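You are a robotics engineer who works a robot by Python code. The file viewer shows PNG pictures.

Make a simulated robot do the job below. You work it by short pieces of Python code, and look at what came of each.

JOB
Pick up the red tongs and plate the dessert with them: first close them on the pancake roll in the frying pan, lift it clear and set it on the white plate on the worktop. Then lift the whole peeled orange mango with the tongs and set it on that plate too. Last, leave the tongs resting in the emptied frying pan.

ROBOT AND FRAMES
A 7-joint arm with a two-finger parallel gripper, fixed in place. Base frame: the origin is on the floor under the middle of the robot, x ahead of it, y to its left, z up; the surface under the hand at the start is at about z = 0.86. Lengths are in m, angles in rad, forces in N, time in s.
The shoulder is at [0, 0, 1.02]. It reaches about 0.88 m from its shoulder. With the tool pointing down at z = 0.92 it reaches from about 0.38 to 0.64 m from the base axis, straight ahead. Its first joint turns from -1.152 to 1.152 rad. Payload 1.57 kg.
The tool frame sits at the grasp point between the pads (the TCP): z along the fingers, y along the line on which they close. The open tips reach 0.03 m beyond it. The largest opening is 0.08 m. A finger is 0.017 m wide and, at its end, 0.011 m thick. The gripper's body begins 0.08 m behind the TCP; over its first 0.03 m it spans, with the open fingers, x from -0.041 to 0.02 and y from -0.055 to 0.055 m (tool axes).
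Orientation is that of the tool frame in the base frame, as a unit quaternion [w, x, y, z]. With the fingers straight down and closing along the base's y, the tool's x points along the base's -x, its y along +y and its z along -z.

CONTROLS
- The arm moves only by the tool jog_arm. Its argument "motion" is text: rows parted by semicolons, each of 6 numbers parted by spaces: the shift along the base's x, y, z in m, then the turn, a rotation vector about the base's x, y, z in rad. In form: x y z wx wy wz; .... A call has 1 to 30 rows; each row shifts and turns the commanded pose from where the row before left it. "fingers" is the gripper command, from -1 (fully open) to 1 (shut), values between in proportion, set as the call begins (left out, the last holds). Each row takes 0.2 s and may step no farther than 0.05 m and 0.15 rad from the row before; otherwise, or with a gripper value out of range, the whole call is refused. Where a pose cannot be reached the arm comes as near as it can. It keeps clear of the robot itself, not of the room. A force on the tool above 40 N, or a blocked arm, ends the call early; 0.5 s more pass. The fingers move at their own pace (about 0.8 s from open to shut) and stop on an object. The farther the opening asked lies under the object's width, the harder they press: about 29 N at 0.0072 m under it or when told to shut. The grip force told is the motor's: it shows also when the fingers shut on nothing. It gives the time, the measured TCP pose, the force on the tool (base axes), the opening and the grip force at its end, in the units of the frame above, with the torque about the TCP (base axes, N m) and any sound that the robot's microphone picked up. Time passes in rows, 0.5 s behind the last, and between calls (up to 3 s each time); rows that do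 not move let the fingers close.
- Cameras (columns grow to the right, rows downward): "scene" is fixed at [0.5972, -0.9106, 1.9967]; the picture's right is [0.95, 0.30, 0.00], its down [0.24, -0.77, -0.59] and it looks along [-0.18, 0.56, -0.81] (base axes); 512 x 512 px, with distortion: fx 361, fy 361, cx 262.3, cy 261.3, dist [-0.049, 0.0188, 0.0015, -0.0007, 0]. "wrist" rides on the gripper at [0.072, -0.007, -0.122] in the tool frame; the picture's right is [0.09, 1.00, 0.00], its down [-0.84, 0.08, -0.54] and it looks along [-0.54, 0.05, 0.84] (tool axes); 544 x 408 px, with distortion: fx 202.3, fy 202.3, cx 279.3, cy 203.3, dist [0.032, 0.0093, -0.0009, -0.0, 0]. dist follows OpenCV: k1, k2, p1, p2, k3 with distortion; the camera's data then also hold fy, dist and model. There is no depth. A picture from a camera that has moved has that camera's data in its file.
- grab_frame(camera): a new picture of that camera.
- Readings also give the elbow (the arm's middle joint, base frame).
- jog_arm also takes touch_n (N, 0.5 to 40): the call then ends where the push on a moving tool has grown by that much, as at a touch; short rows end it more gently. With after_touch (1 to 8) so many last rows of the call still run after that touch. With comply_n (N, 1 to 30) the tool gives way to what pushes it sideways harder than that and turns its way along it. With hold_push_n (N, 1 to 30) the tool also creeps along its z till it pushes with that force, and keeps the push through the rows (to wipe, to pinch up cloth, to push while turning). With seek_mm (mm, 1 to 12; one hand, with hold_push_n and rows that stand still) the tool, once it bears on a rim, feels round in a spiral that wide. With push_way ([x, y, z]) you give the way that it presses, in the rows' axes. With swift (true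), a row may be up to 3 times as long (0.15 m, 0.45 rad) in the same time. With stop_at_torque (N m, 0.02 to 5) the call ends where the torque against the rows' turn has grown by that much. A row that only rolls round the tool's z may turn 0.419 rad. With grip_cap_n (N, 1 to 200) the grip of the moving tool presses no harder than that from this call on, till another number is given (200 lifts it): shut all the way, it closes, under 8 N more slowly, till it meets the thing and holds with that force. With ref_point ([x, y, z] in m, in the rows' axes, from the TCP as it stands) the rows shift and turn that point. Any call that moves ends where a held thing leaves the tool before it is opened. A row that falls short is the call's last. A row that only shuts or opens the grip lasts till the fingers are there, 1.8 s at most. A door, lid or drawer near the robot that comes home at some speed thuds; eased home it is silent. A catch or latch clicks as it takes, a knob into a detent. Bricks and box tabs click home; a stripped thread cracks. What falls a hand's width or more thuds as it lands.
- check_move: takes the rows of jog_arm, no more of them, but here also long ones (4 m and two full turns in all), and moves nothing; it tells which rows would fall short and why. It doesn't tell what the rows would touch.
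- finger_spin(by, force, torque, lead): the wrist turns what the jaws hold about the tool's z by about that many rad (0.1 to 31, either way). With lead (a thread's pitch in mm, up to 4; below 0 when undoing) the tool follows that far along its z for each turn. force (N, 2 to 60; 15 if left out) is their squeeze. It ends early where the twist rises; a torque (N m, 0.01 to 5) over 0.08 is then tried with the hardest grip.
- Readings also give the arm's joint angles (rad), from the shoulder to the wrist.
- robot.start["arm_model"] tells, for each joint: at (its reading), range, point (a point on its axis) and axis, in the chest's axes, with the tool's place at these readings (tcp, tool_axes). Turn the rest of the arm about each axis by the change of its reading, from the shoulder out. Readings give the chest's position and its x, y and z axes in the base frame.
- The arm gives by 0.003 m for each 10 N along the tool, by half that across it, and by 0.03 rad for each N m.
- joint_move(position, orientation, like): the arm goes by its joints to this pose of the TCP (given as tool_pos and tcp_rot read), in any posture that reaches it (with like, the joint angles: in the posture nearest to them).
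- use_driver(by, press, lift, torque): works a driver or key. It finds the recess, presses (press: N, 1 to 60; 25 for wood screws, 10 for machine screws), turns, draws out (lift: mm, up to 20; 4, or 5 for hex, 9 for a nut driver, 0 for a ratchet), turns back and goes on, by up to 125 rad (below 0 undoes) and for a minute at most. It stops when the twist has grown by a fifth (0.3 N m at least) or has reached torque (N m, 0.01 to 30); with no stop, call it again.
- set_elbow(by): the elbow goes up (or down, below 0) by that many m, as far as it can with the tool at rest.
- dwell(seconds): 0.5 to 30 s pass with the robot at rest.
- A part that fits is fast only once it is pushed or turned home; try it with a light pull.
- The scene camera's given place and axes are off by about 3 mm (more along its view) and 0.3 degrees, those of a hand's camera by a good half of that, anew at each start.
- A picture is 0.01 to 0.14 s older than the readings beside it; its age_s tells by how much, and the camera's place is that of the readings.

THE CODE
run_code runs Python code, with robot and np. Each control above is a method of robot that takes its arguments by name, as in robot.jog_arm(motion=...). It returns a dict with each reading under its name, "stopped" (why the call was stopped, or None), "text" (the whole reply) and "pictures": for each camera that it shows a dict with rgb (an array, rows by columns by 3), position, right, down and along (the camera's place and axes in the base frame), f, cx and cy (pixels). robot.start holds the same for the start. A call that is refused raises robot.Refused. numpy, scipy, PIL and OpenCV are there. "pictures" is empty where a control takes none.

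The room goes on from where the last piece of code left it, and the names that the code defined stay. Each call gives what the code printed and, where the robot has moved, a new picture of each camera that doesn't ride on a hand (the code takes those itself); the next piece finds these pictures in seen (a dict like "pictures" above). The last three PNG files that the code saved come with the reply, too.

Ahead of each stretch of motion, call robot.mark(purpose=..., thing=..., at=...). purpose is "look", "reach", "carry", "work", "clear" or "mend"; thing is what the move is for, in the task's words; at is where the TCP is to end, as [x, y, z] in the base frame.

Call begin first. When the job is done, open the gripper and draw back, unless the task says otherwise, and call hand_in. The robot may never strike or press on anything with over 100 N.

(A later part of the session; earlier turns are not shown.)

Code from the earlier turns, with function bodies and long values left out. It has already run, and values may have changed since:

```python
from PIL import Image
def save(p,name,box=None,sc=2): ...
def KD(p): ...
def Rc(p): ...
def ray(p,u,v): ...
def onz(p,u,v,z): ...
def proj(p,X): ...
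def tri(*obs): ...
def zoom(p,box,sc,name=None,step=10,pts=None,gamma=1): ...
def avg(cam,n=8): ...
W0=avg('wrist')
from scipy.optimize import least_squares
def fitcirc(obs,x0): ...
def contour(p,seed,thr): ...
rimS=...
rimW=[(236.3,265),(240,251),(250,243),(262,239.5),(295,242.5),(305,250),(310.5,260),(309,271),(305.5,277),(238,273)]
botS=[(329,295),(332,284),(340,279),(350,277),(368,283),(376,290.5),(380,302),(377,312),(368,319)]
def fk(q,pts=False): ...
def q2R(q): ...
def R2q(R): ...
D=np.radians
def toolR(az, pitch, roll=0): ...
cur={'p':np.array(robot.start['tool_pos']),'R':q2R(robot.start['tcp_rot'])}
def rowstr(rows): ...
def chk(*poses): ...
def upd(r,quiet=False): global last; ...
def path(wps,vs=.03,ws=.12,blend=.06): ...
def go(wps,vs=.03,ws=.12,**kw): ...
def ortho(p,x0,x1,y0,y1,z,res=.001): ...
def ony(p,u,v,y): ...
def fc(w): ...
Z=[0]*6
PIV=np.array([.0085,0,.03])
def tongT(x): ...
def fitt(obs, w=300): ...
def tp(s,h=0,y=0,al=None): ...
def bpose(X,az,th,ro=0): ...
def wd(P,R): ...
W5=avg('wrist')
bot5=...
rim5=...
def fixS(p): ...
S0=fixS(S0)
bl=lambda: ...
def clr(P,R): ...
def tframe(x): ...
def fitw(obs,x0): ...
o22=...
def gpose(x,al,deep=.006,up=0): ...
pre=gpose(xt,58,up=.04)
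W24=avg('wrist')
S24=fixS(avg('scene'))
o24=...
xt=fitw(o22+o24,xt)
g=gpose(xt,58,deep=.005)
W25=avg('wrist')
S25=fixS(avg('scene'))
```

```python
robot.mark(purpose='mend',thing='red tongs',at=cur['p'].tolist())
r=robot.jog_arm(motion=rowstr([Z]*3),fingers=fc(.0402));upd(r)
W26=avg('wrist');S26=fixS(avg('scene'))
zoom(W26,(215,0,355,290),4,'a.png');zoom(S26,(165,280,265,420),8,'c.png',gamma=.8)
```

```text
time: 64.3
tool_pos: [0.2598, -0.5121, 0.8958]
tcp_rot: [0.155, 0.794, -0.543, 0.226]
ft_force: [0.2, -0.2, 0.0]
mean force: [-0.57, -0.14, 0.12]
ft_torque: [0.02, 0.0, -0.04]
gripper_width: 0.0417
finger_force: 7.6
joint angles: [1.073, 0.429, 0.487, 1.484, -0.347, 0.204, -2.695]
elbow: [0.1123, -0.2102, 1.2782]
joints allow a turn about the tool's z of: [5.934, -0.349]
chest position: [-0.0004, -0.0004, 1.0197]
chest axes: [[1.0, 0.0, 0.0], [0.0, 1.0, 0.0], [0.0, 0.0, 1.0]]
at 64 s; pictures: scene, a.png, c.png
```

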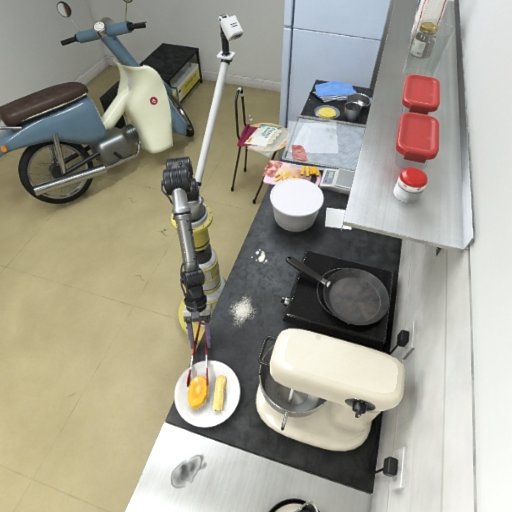

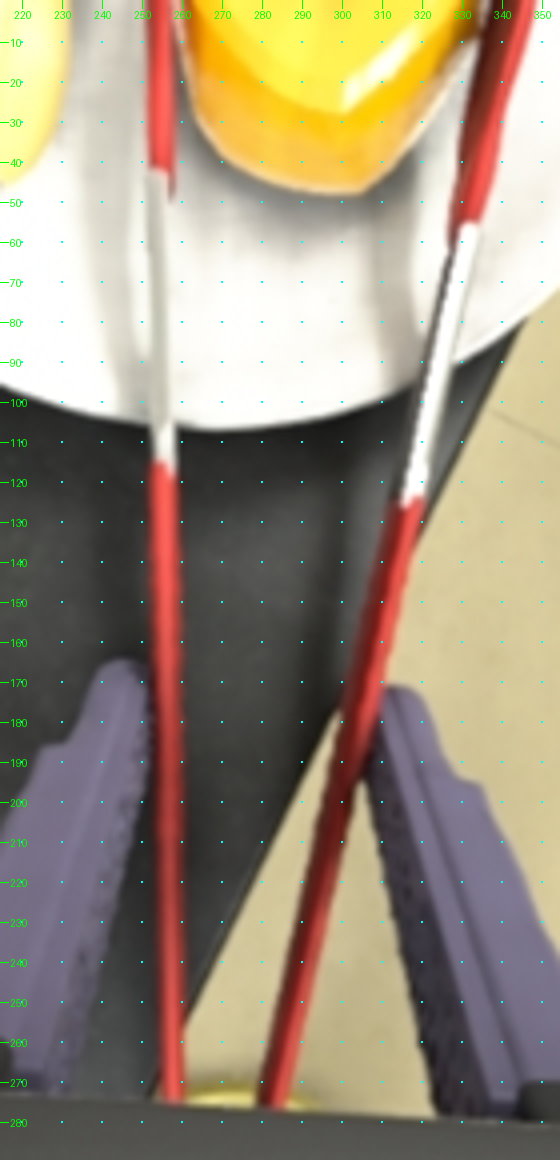

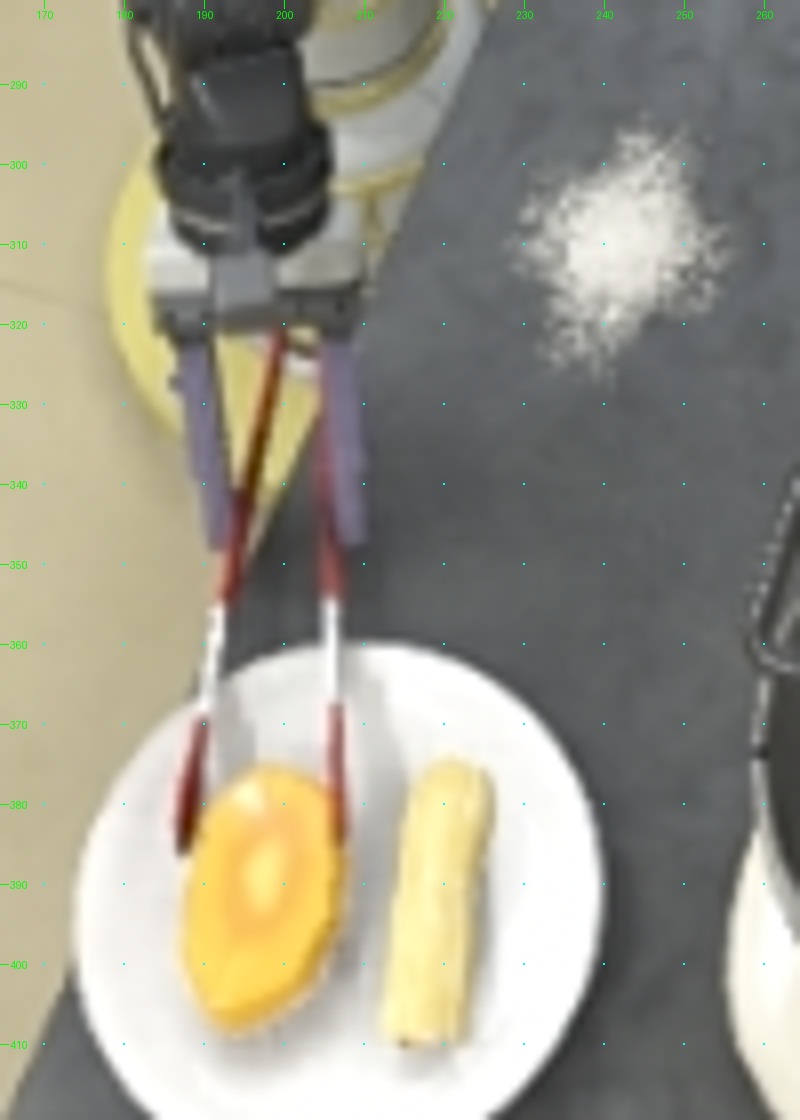

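```python
r=robot.jog_arm(motion=rowstr([Z]*3),fingers=fc(.0435));upd(r)
W27=avg('wrist');S27=fixS(avg('scene'))
zoom(W27,(215,0,355,290),4,'a.png');zoom(S27,(165,280,265,420),8,'c.png',gamma=.8)
def redc(p,v,u0,u1):
    a=p['rgb'][v-1:v+2,u0:u1].astype(float).mean(0);w=np.clip(a[:,0]-a[:,1]-30,0,None);return round(float((w*np.arange(u0,u1)).sum()/w.sum()),2)
for p in (W25,W26,W27): print(redc(p,125,240,270),redc(p,132,300,335),redc(p,132,300,335)-redc(p,125,240,270))
```

```text
time: 65.1
tool_pos: [0.2597, -0.512, 0.8958]
tcp_rot: [0.155, 0.794, -0.543, 0.226]
ft_force: [-0.4, -0.4, 0.2]
mean force: [-0.42, 0.13, 0.09]
ft_torque: [0.0, 0.01, 0.02]
gripper_width: 0.0431
finger_force: 2.9
joint angles: [1.073, 0.429, 0.485, 1.484, -0.346, 0.202, -2.695]
elbow: [0.1123, -0.2102, 1.2782]
joints allow a turn about the tool's z of: [5.934, -0.349]
chest position: [-0.0004, -0.0004, 1.0197]
chest axes: [[1.0, 0.0, 0.0], [0.0, 1.0, 0.0], [0.0, 0.0, 1.0]]
254.67 320.08 65.41
255.58 315.93 60.349999999999994
254.58 316.71 62.12999999999997
at 65 s; pictures: scene, a.png, c.png
```

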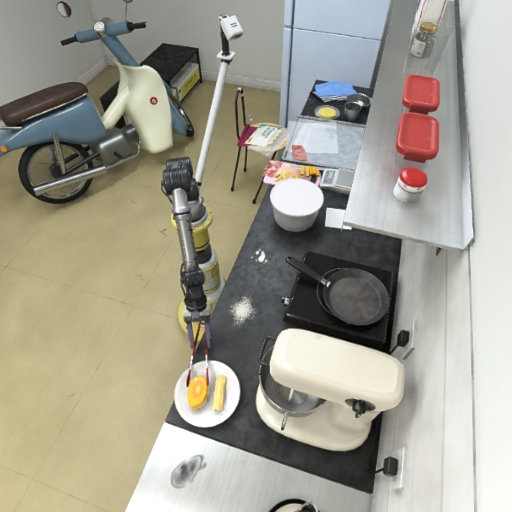

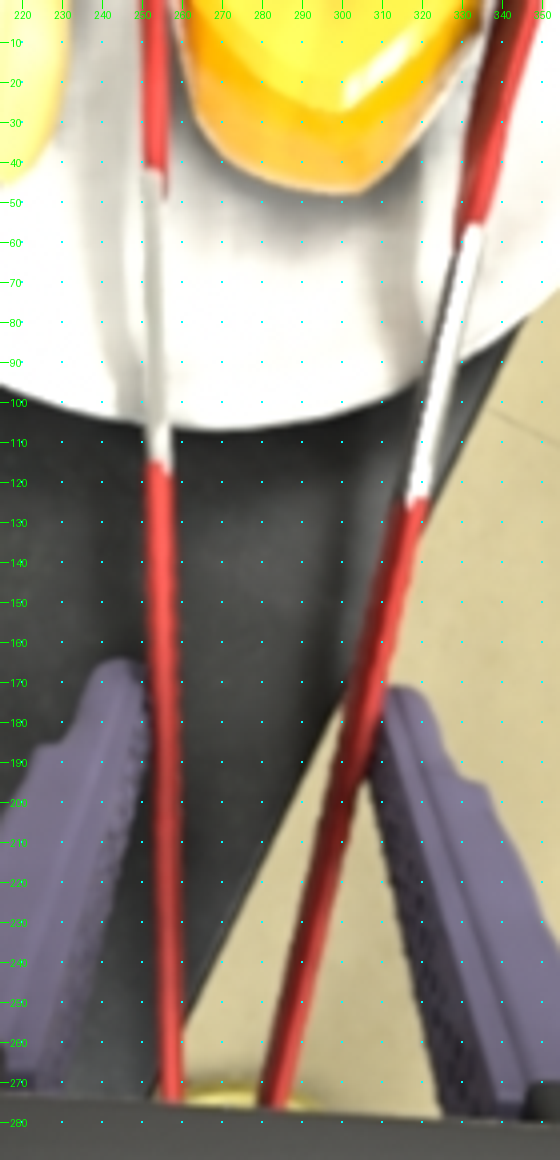

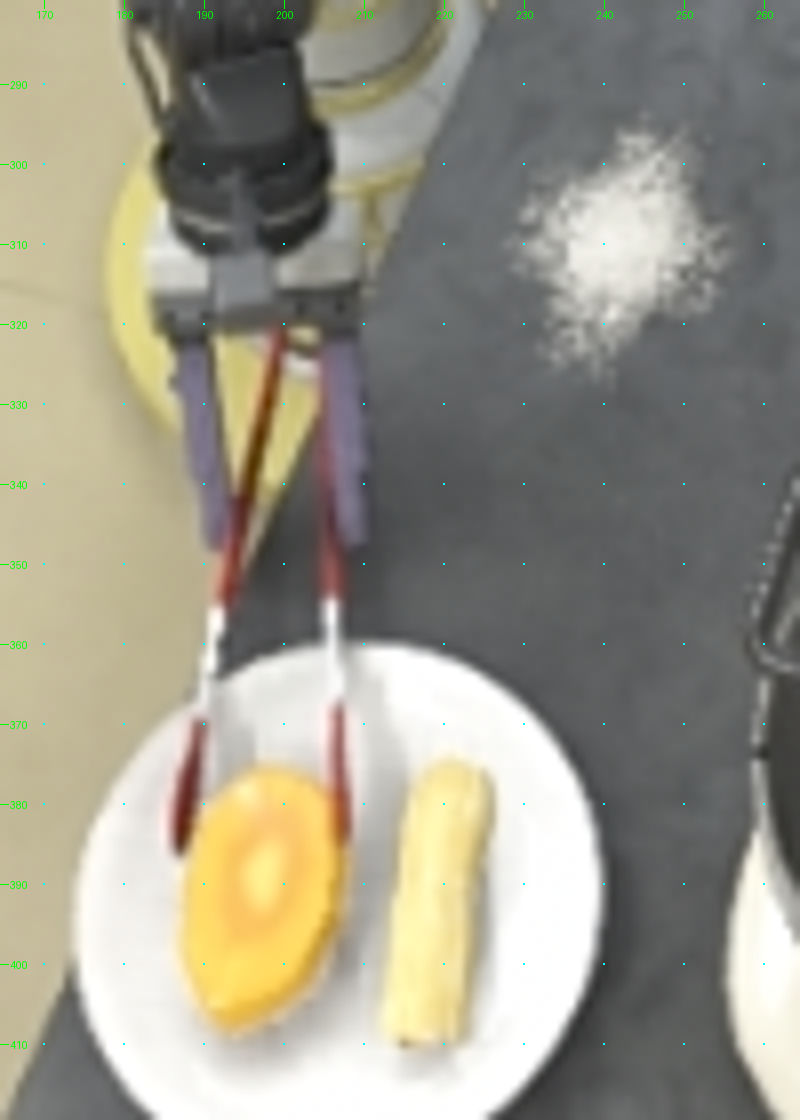

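```python
ft=np.array([np.cos(xt[3]),np.sin(xt[3]),0]);P27=cur['p'].copy();up=np.array([0,0,1.])
e=P27-ft*.017+up*.024
robot.mark(purpose='mend',thing='red tongs',at=e.tolist())
go([(P27-ft*.011+up*.007,cur['R']),(e,cur['R'])],vs=.005)
W28=avg('wrist');S28=fixS(avg('scene'))
zoom(W28,(215,0,355,290),4,'a.png');zoom(S28,(165,280,265,430),8,'c.png',gamma=.8)
```

```text
time: 67.3
tool_pos: [0.253, -0.4948, 0.921]
tcp_rot: [0.155, 0.793, -0.544, 0.225]
ft_force: [-0.2, 0.4, -1.6]
ft_torque: [0.04, 0.03, 0.01]
gripper_width: 0.0426
finger_force: 2.5
joint angles: [1.068, 0.351, 0.469, 1.553, -0.319, 0.229, -2.719]
elbow: [0.1035, -0.1906, 1.2999]
joints allow a turn about the tool's z of: [5.76, -0.349]
chest position: [-0.0004, -0.0004, 1.0197]
chest axes: [[1.0, 0.0, 0.0], [0.0, 1.0, 0.0], [0.0, 0.0, 1.0]]
rows 9 err [-0.0005  0.0014  0.0012] [ 0.0012  0.0008 -0.003 ]
at 67 s; pictures: scene, a.png, c.png
```

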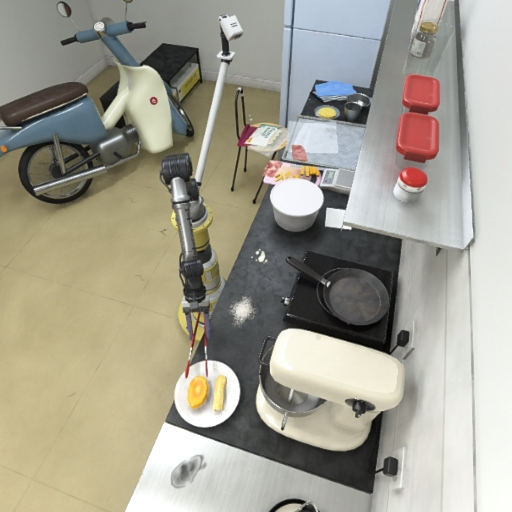

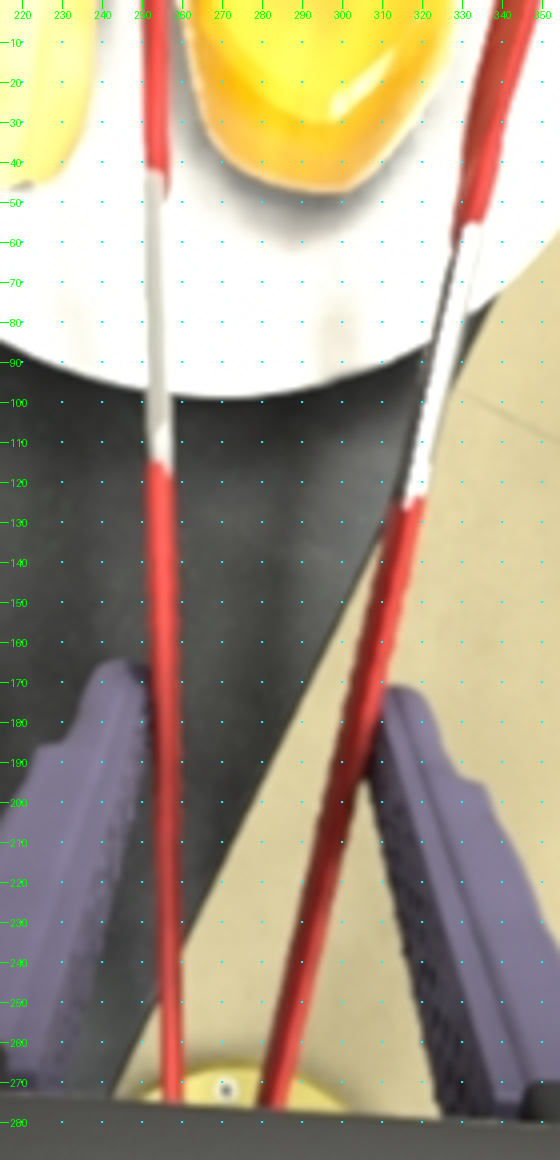

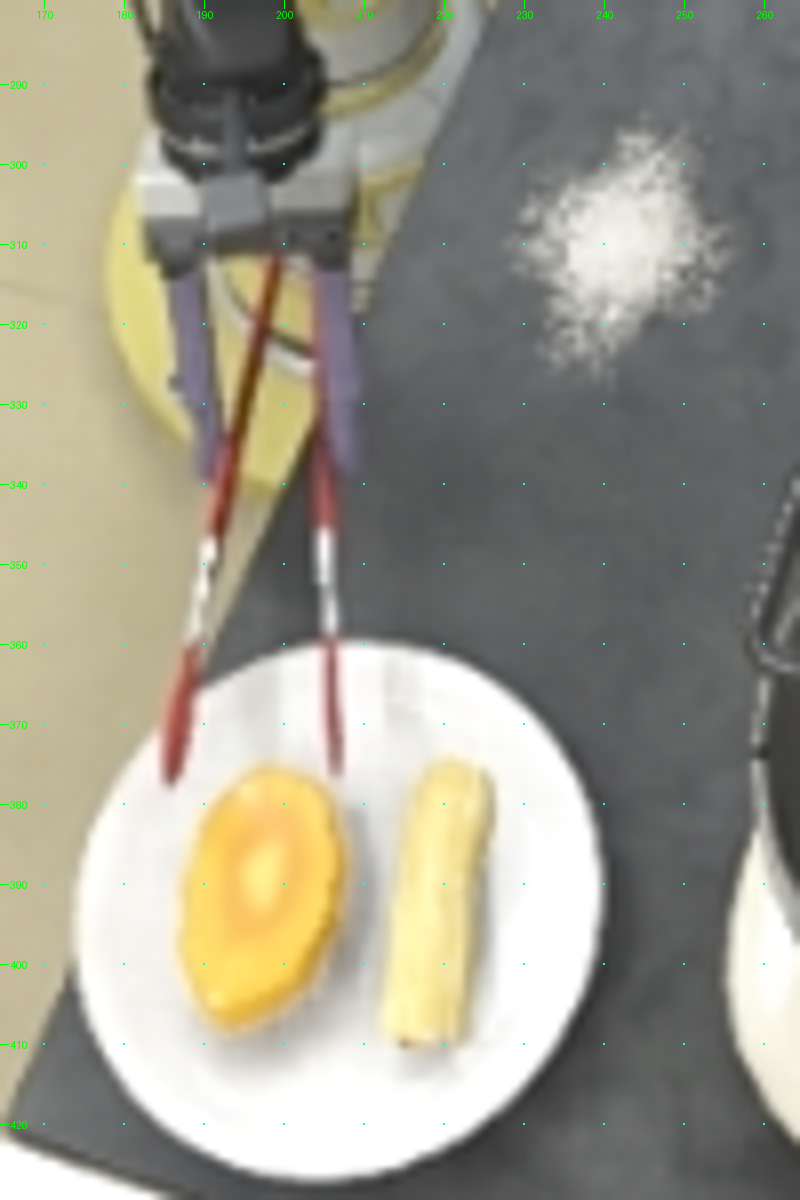

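```python
PAN=np.array([.714,-.2303])
def ppose(az,p,z,rad=-.058):
    R=toolR(az,p);X=np.r_[PAN+rad*np.array([np.cos(D(az)),np.sin(D(az))]),z];return X-R@PIV,R
hv=ppose(-46,65,1.003,-.06);fin=ppose(-46,69,.953);print(wd(*hv),wd(*fin),hv[0],fin[0])
wps=[(cur['p']+[.004,.012,.022],cur['R']),(np.array([.31,-.405,1.01]),toolR(-66,60)),(np.array([.47,-.24,1.09]),toolR(-56,62)),hv]
print(chk(*wps,fin)['text'])
robot.mark(purpose='carry',thing='red tongs',at=fin[0].tolist())
go(wps,vs=.024,fingers=fc(.035))
W29=avg('wrist');S29=fixS(avg('scene'))
save(W29,'w.png',None,2);zoom(S29,(285,220,405,335),8,'c.png',gamma=.7)
```

```text
0.637 0.639 [ 0.6582 -0.1725  1.0266] [ 0.6607 -0.1751  0.978 ]
every row is in reach
time: 73.2
tool_pos: [0.6593, -0.1723, 1.0259]
tcp_rot: [0.088, 0.898, -0.381, 0.201]
ft_force: [-0.7, -0.5, -2.3]
ft_torque: [0.03, 0.05, 0.0]
gripper_width: 0.0345
finger_force: 2.9
joint angles: [0.176, 0.904, 0.044, 0.695, -0.279, 1.15, -2.447]
elbow: [0.3046, -0.0561, 1.2179]
joints allow a turn about the tool's z of: [5.411, -0.524]
chest position: [-0.0004, -0.0004, 1.0197]
chest axes: [[1.0, 0.0, 0.0], [0.0, 1.0, 0.0], [0.0, 0.0, 1.0]]
rows 27 err [ 0.0011  0.0002 -0.0007] [-0.0078 -0.0008 -0.0007]
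at 73 s; pictures: scene, w.png, c.png
```

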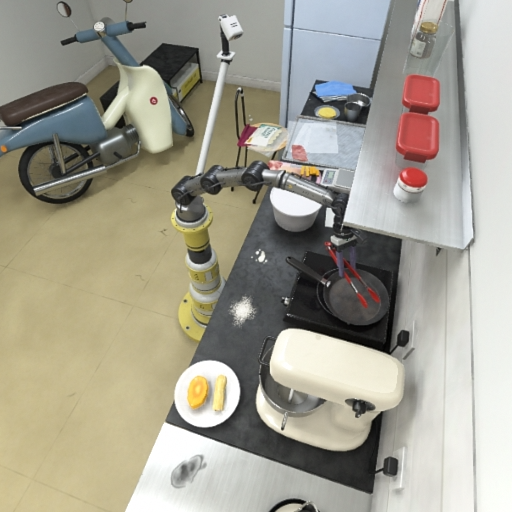

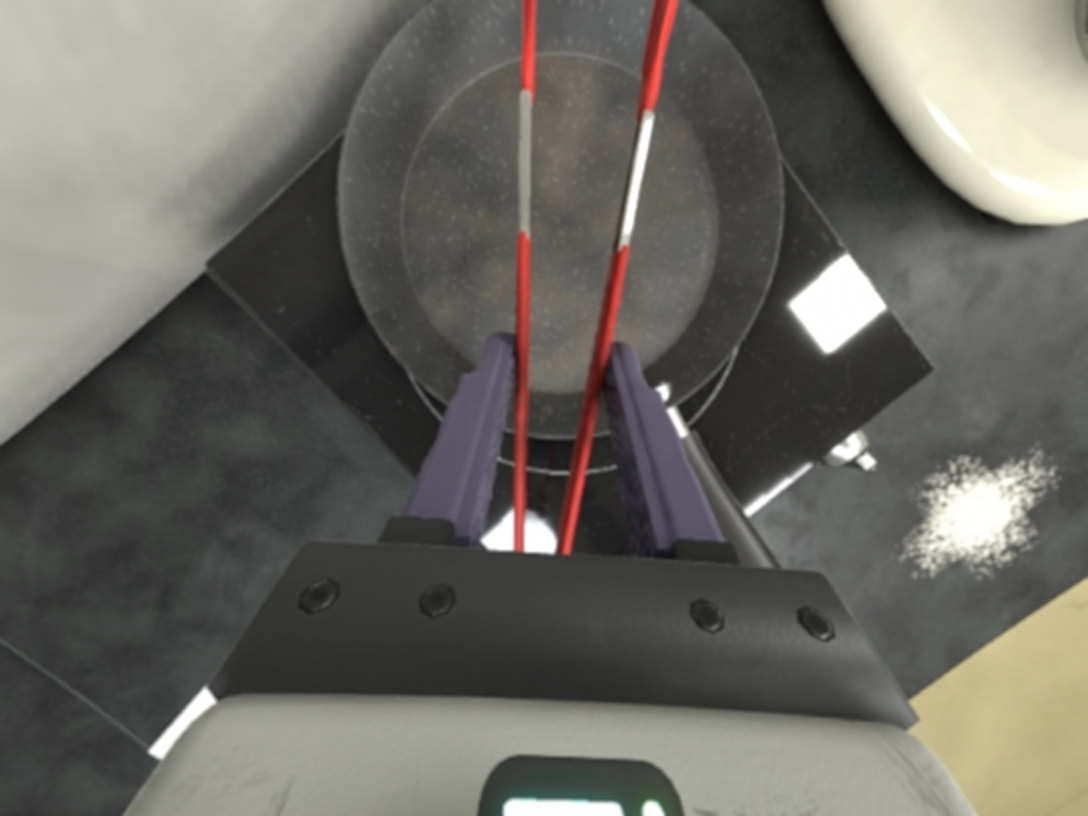

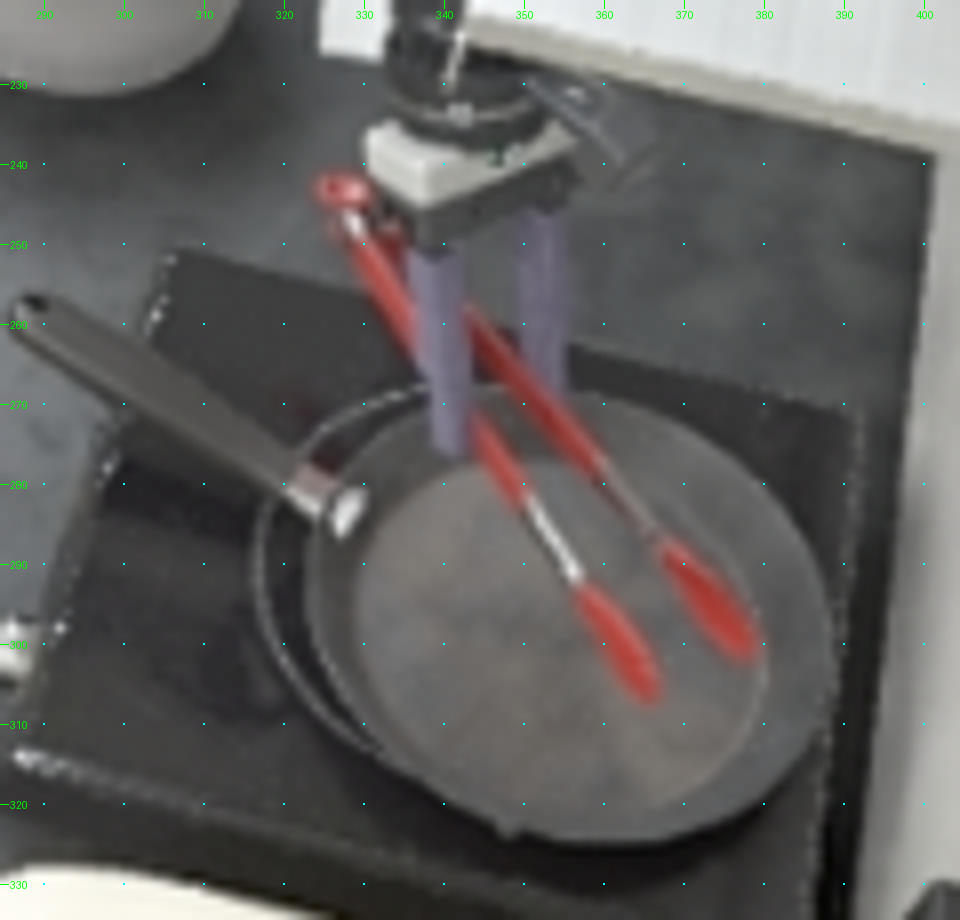

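```python
for n,a,c in [('se L',(357,292.8),(324.3,55.3)),('se R',(367.4,287.5),(262.8,45.5)),('ss L',(350.5,282),(312.3,123.3)),('ss R',(359.8,278),(261.5,116))]:
    X,e=tri((S29,*a),(W29,*c));print(n,X,(X-cur['p'])@cur['R'],e)
rim29=[(168.5,100),(172,65),(190,27),(215,1),(365,3),(385,55),(391.5,95),(385,145),(360,183),(280,219),(220,198),(186,158)]
bot29=[(200.5,108),(207,72),(230,42),(275,26),(310,32),(345,62),(359,110),(350,152),(330,176),(280,196),(235,181),(210,150)]
print('rim',fitcirc([(W5,*q) for q in rim5]+[(W0,*q) for q in rimW]+[(S0,*q) for q in rimS]+[(W29,*q) for q in rim29],[.7,-.22,.97,.11]))
print('bot',fitcirc([(W5,*q) for q in bot5]+[(S0,*q) for q in botS]+[(W29,*q) for q in bot29],[.7,-.22,.93,.09]))
for z in (.924,.931):
    P=np.array([onz(W29,*q,z) for q in bot29]);print(least_squares(lambda x:np.linalg.norm(P[:,:2]-x[:2],axis=1)-x[2],[.7,-.2,.1]).x)
print('tips',onz(S29,366.7,306.3,1.01),onz(S29,379,301,1.01),'hinge',onz(S29,327.5,243,1.022))
```

```text
se L [ 0.7104 -0.2613  1.0144] [0.085  0.0249 0.0531] [0.0005, 0.0005]
se R [ 0.7401 -0.2324  1.0163] [ 0.0857 -0.0166  0.0511] [0.0015, 0.0015]
ss L [ 0.683  -0.227   1.0141] [0.0454 0.0209 0.0346] [0.0007, 0.0007]
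ss R [ 0.7103 -0.2023  1.0138] [ 0.0463 -0.0159  0.0353] [0.0001, 0.0001]
rim (array([ 0.7135, -0.2311,  0.9531,  0.1111]), np.float64(0.008513735727811805))
bot (array([ 0.7145, -0.2303,  0.9315,  0.0875]), np.float64(0.004286877697261382))
[ 0.7163 -0.2322  0.0906]
[ 0.7151 -0.2307  0.088 ]
tips [ 0.7468 -0.2981  1.01  ] [ 0.7814 -0.2676  1.01  ] hinge [ 0.5809 -0.097   1.022 ]
at 73 s; pictures: none, as the robot has not moved
```

```python
off=np.array([.0018,.0018,0])
m_=ppose(-46,70,.968,-.06);fin=ppose(-46,70.5,.949,-.06);print(wd(*m_),wd(*fin))
robot.mark(purpose='carry',thing='red tongs',at=(fin[0]+off).tolist())
go([(m_[0]+off,m_[1]),(fin[0]+off,fin[1])],vs=.0045,ws=.03,touch_n=2.5)
print(cur['p']+cur['R']@PIV)
W30=avg('wrist');S30=fixS(avg('scene'))
save(W30,'w.png',None,2);zoom(S30,(285,220,405,335),8,'c.png',gamma=.7)
```

```text
0.645 0.641
time: 77.0
tool_pos: [0.6626, -0.1745, 0.9759]
tcp_rot: [0.063, 0.908, -0.386, 0.154]
ft_force: [-0.8, 0.0, -0.1]
ft_torque: [-0.01, -0.01, 0.0]
gripper_width: 0.0345
finger_force: 2.2
joint angles: [0.197, 1.007, 0.037, 0.632, -0.201, 1.192, -2.485]
elbow: [0.3246, -0.0651, 1.1889]
joints allow a turn about the tool's z of: [5.411, -0.524]
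chest position: [-0.0004, -0.0004, 1.0197]
chest axes: [[1.0, 0.0, 0.0], [0.0, 1.0, 0.0], [0.0, 0.0, 1.0]]
stopped in row 14: the force on the tool changed by as much as was asked; the commanded pose now lies on the row's line, as far along as the tool got
rows 14 err [ 0.001  -0.0021  0.0015] [ 0.0076  0.0011 -0.0003]
[ 0.6751 -0.1873  0.9503]
at 77 s; pictures: scene, w.png, c.png
```

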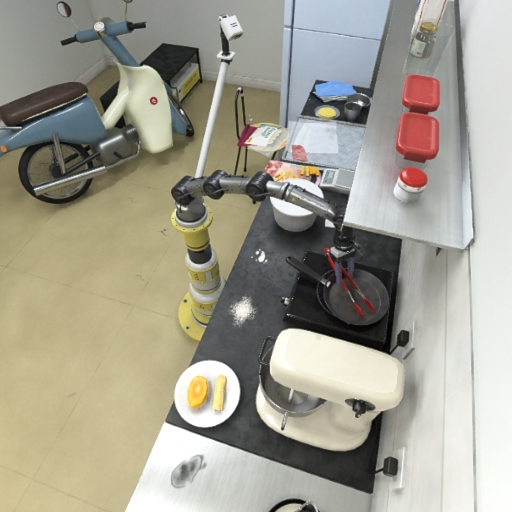

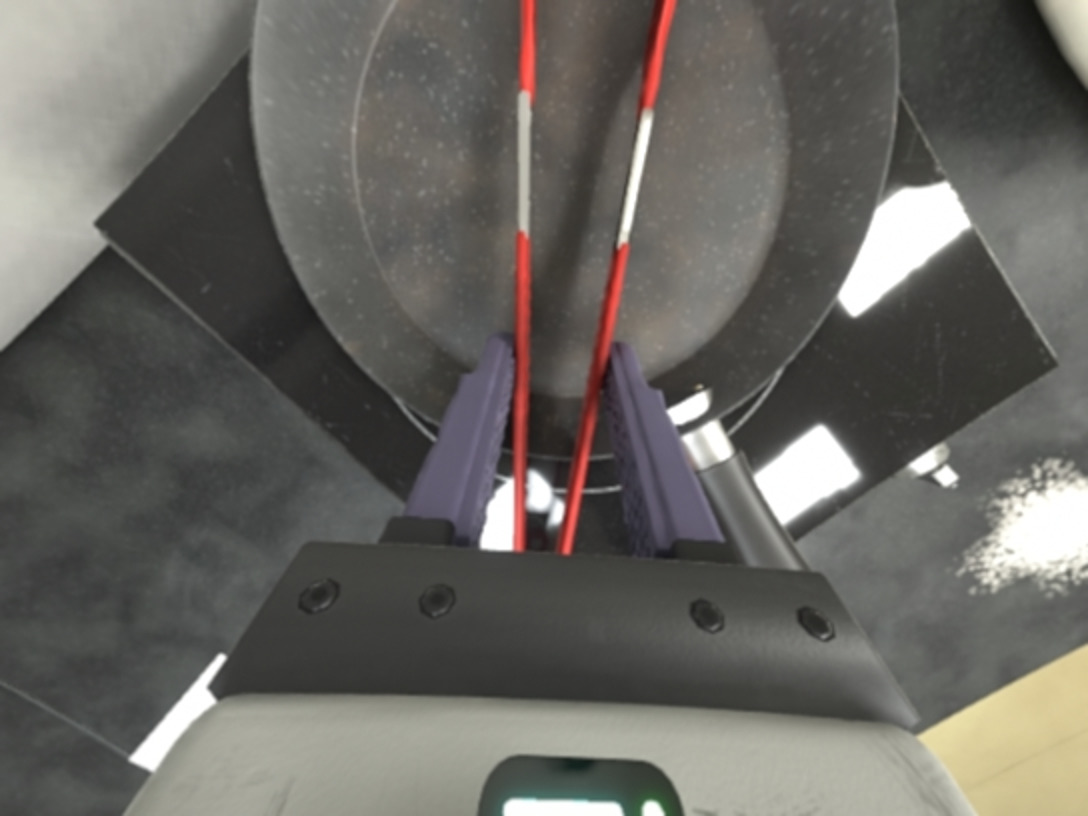

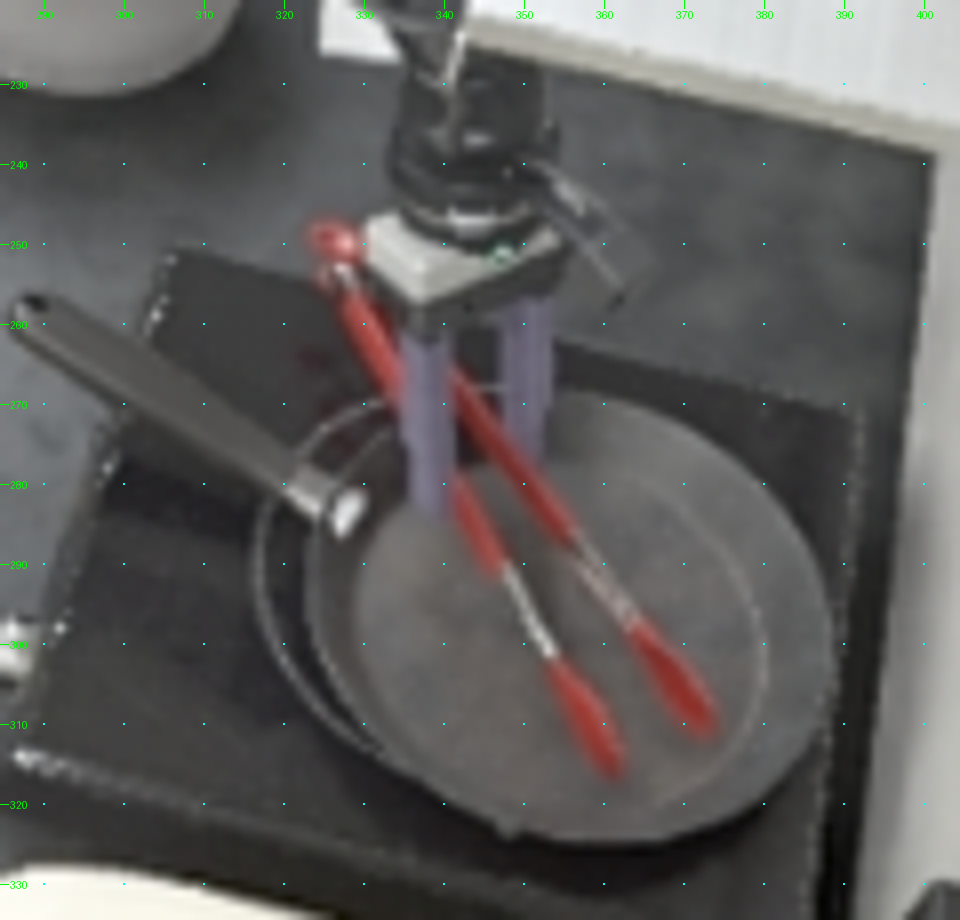

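```python
robot.mark(purpose='clear',thing='red tongs',at=cur['p'].tolist())
r=robot.jog_arm(motion=rowstr([Z]*2),fingers=fc(.06));upd(r)
W31=avg('wrist');S31=fixS(avg('scene'))
save(W31,'w.png',None,2);zoom(S31,(285,220,405,335),8,'c.png',gamma=.7)
```

```text
time: 77.8
tool_pos: [0.6626, -0.1745, 0.9758]
tcp_rot: [0.063, 0.908, -0.386, 0.154]
ft_force: [0.8, -0.2, 1.2]
mean force: [-0.03, -0.01, -0.26]
ft_torque: [-0.01, -0.02, -0.01]
gripper_width: 0.0594
finger_force: 0.0
joint angles: [0.197, 1.007, 0.037, 0.632, -0.201, 1.19, -2.485]
elbow: [0.3246, -0.0651, 1.1889]
joints allow a turn about the tool's z of: [5.411, -0.524]
chest position: [-0.0004, -0.0004, 1.0197]
chest axes: [[1.0, 0.0, 0.0], [0.0, 1.0, 0.0], [0.0, 0.0, 1.0]]
at 78 s; pictures: scene, w.png, c.png
```

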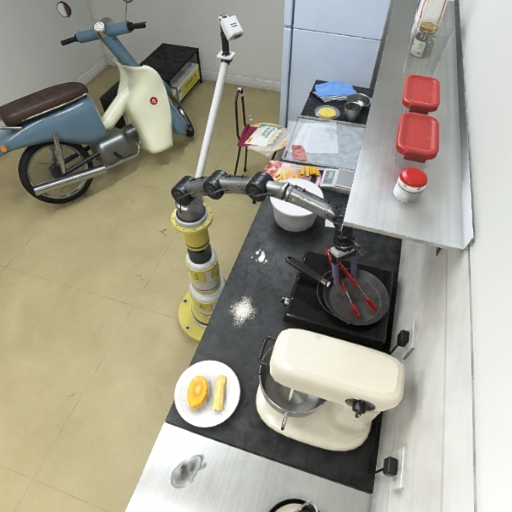

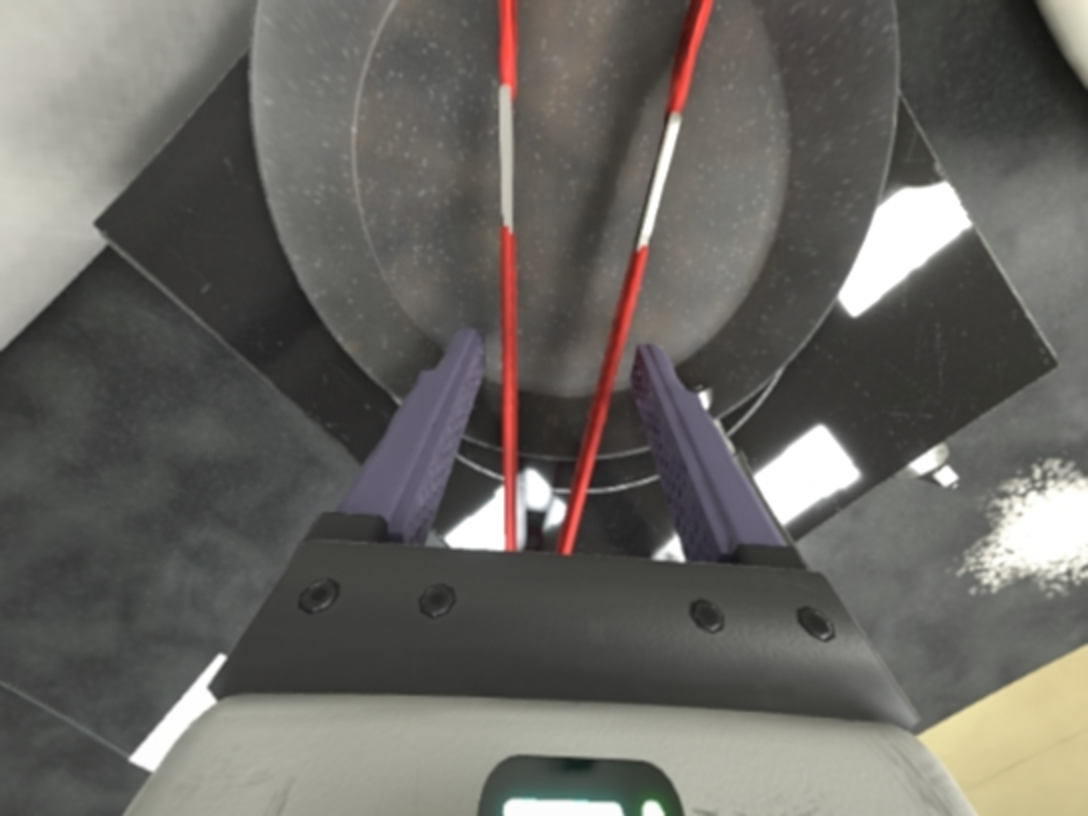

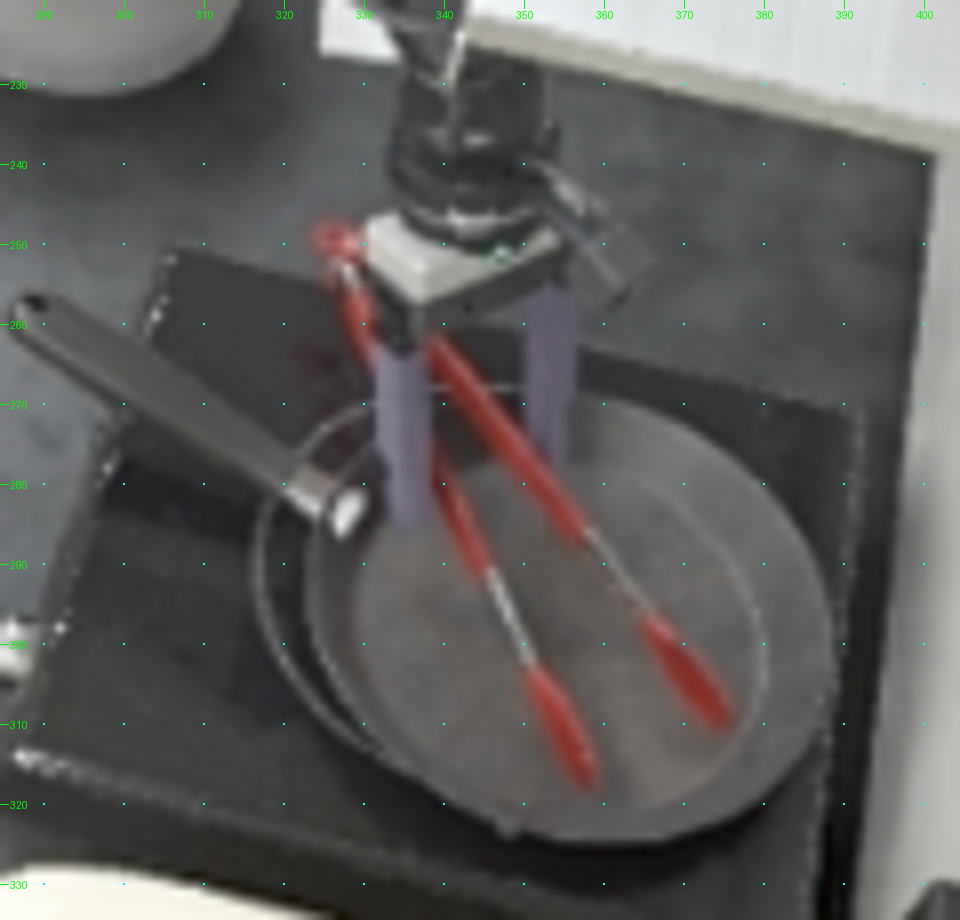

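```python
e=np.array([.47,-.15,1.17])
robot.mark(purpose='clear',thing='red tongs',at=e.tolist())
go([(cur['p']-cur['R'][:,2]*.06,cur['R'])],vs=.02)
go([(e,cur['R'])],vs=.035,fingers=-1)
W32=avg('wrist');S32=fixS(avg('scene'))
save(W32,'w.png',None,2)
Image.fromarray(np.hstack([p['rgb'][165:460,160:420] for p in (S0,S32)])).resize((1560,885),Image.BICUBIC).save('a.png')
zoom(S32,(160,345,260,440),8,'c.png',gamma=1.5)
```

```text
time: 79.5
tool_pos: [0.6486, -0.1586, 1.0335]
tcp_rot: [0.063, 0.908, -0.386, 0.154]
ft_force: [-0.5, -0.8, 0.1]
ft_torque: [0.01, 0.03, -0.01]
gripper_width: 0.0594
finger_force: 0.1
joint angles: [0.178, 0.944, -0.002, 0.628, -0.199, 1.3, -2.489]
elbow: [0.3111, -0.0562, 1.2157]
joints allow a turn about the tool's z of: [5.411, -0.524]
chest position: [-0.0004, -0.0004, 1.0197]
chest axes: [[1.0, 0.0, 0.0], [0.0, 1.0, 0.0], [0.0, 0.0, 1.0]]
rows 6 err [-0.0002  0.0019  0.001 ] [0. 0. 0.]
time: 81.6
tool_pos: [0.4662, -0.1501, 1.1692]
tcp_rot: [0.061, 0.907, -0.387, 0.157]
ft_force: [-0.4, 0.1, 0.6]
ft_torque: [0.02, 0.0, 0.0]
gripper_width: 0.0797
finger_force: 0.1
joint angles: [0.23, 0.237, 0.119, 1.265, -0.185, 1.234, -2.532]
elbow: [0.1343, -0.0325, 1.3631]
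joints allow a turn about the tool's z of: [5.411, -0.349]
chest position: [-0.0004, -0.0004, 1.0197]
chest axes: [[1.0, 0.0, 0.0], [0.0, 1.0, 0.0], [0.0, 0.0, 1.0]]
rows 9 err [-0.0038 -0.0001 -0.0008] [ 0.0015 -0.0074 -0.0016]
at 82 s; pictures: scene, w.png, a.png, c.png
```

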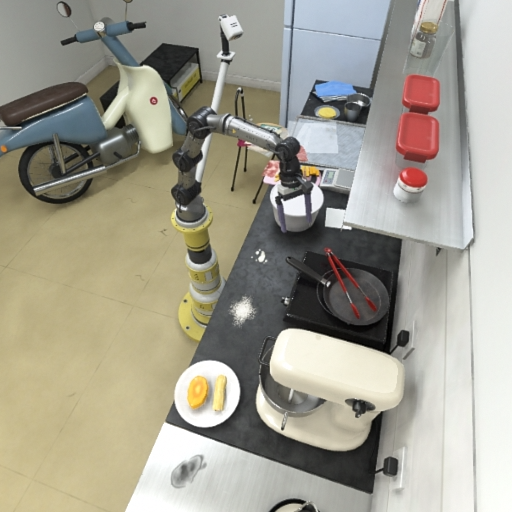

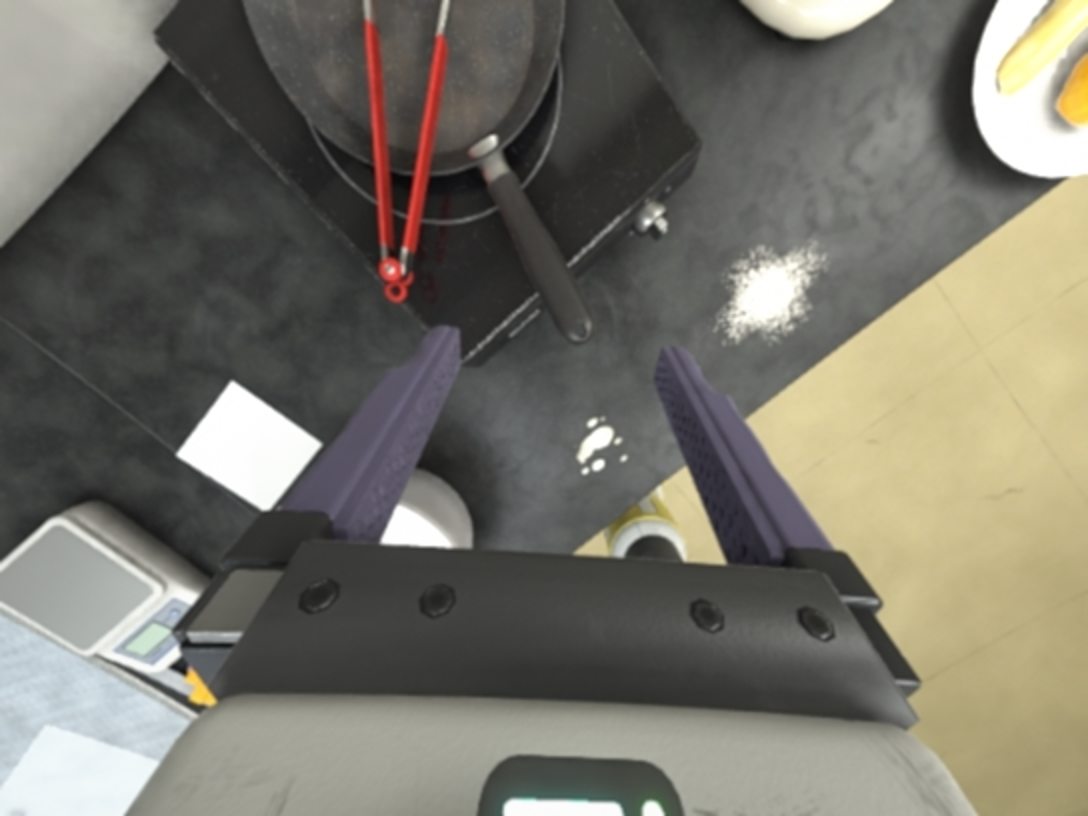

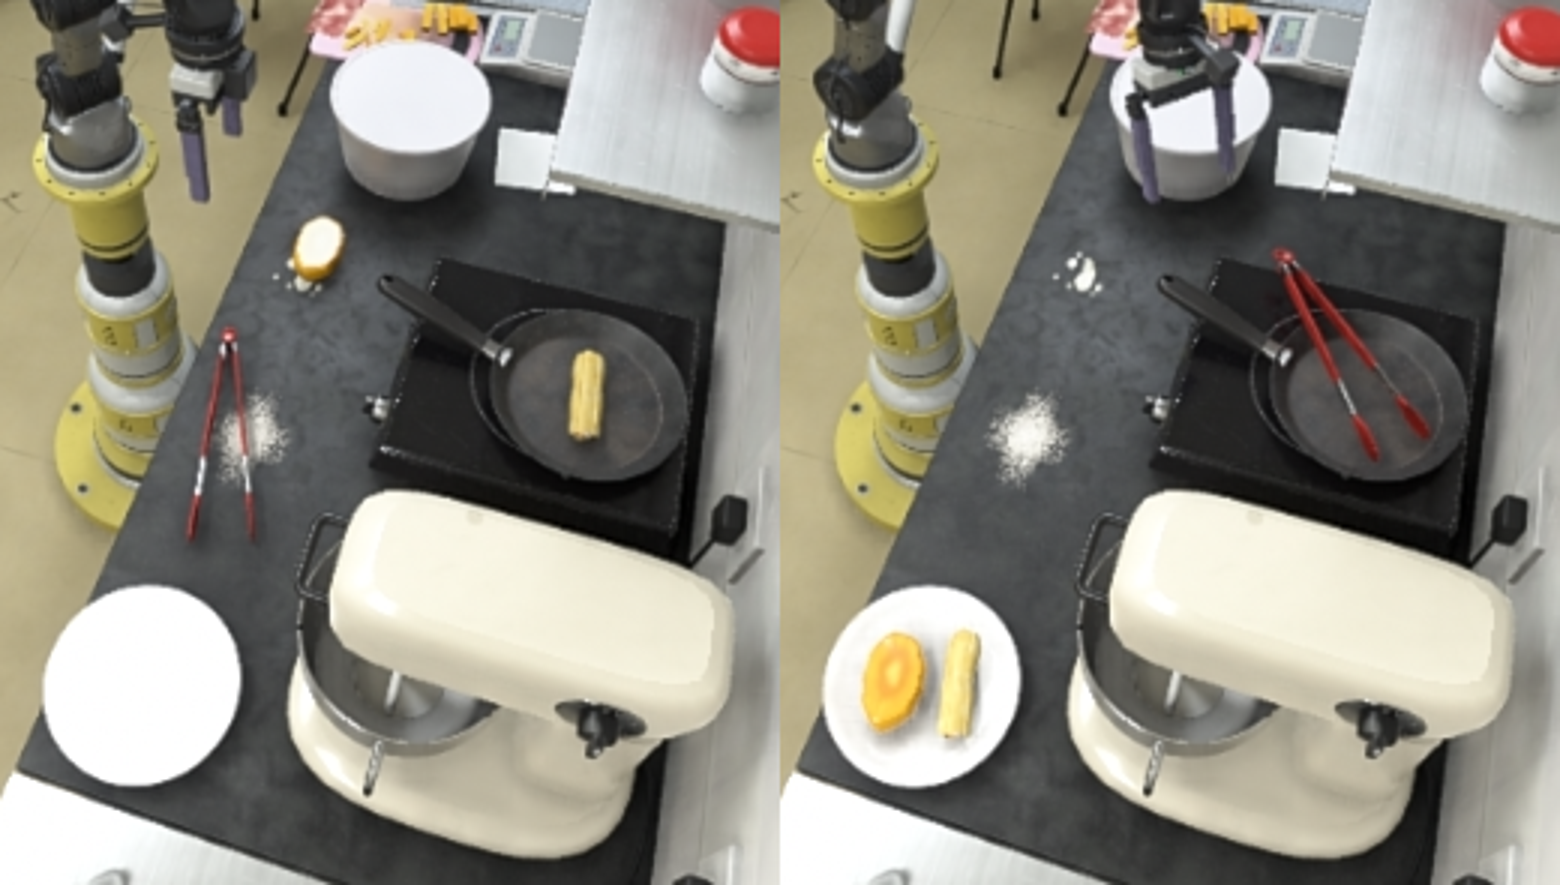

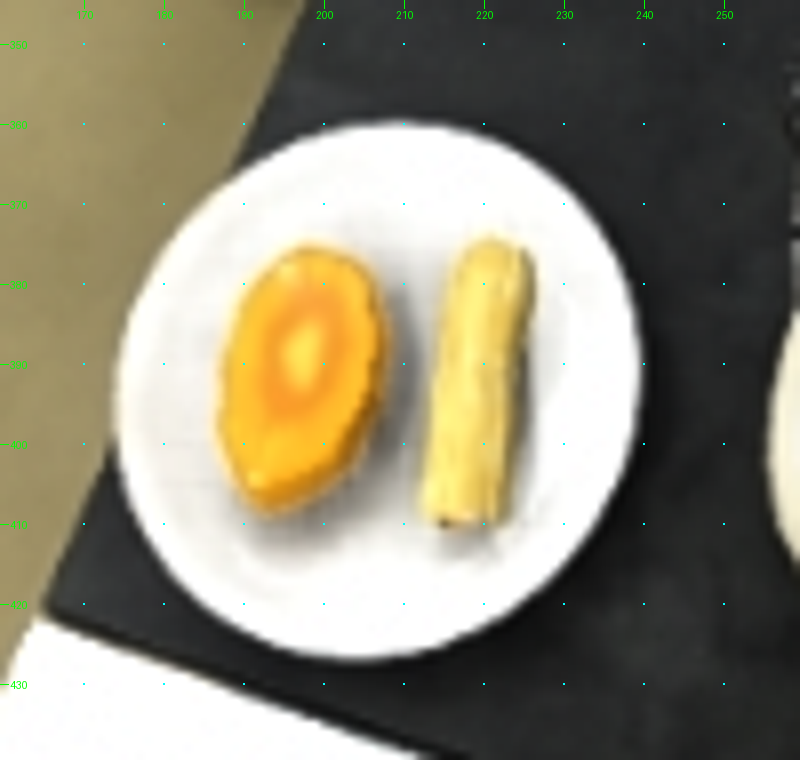

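Request:
hand_in()

```text
Handed in.
```

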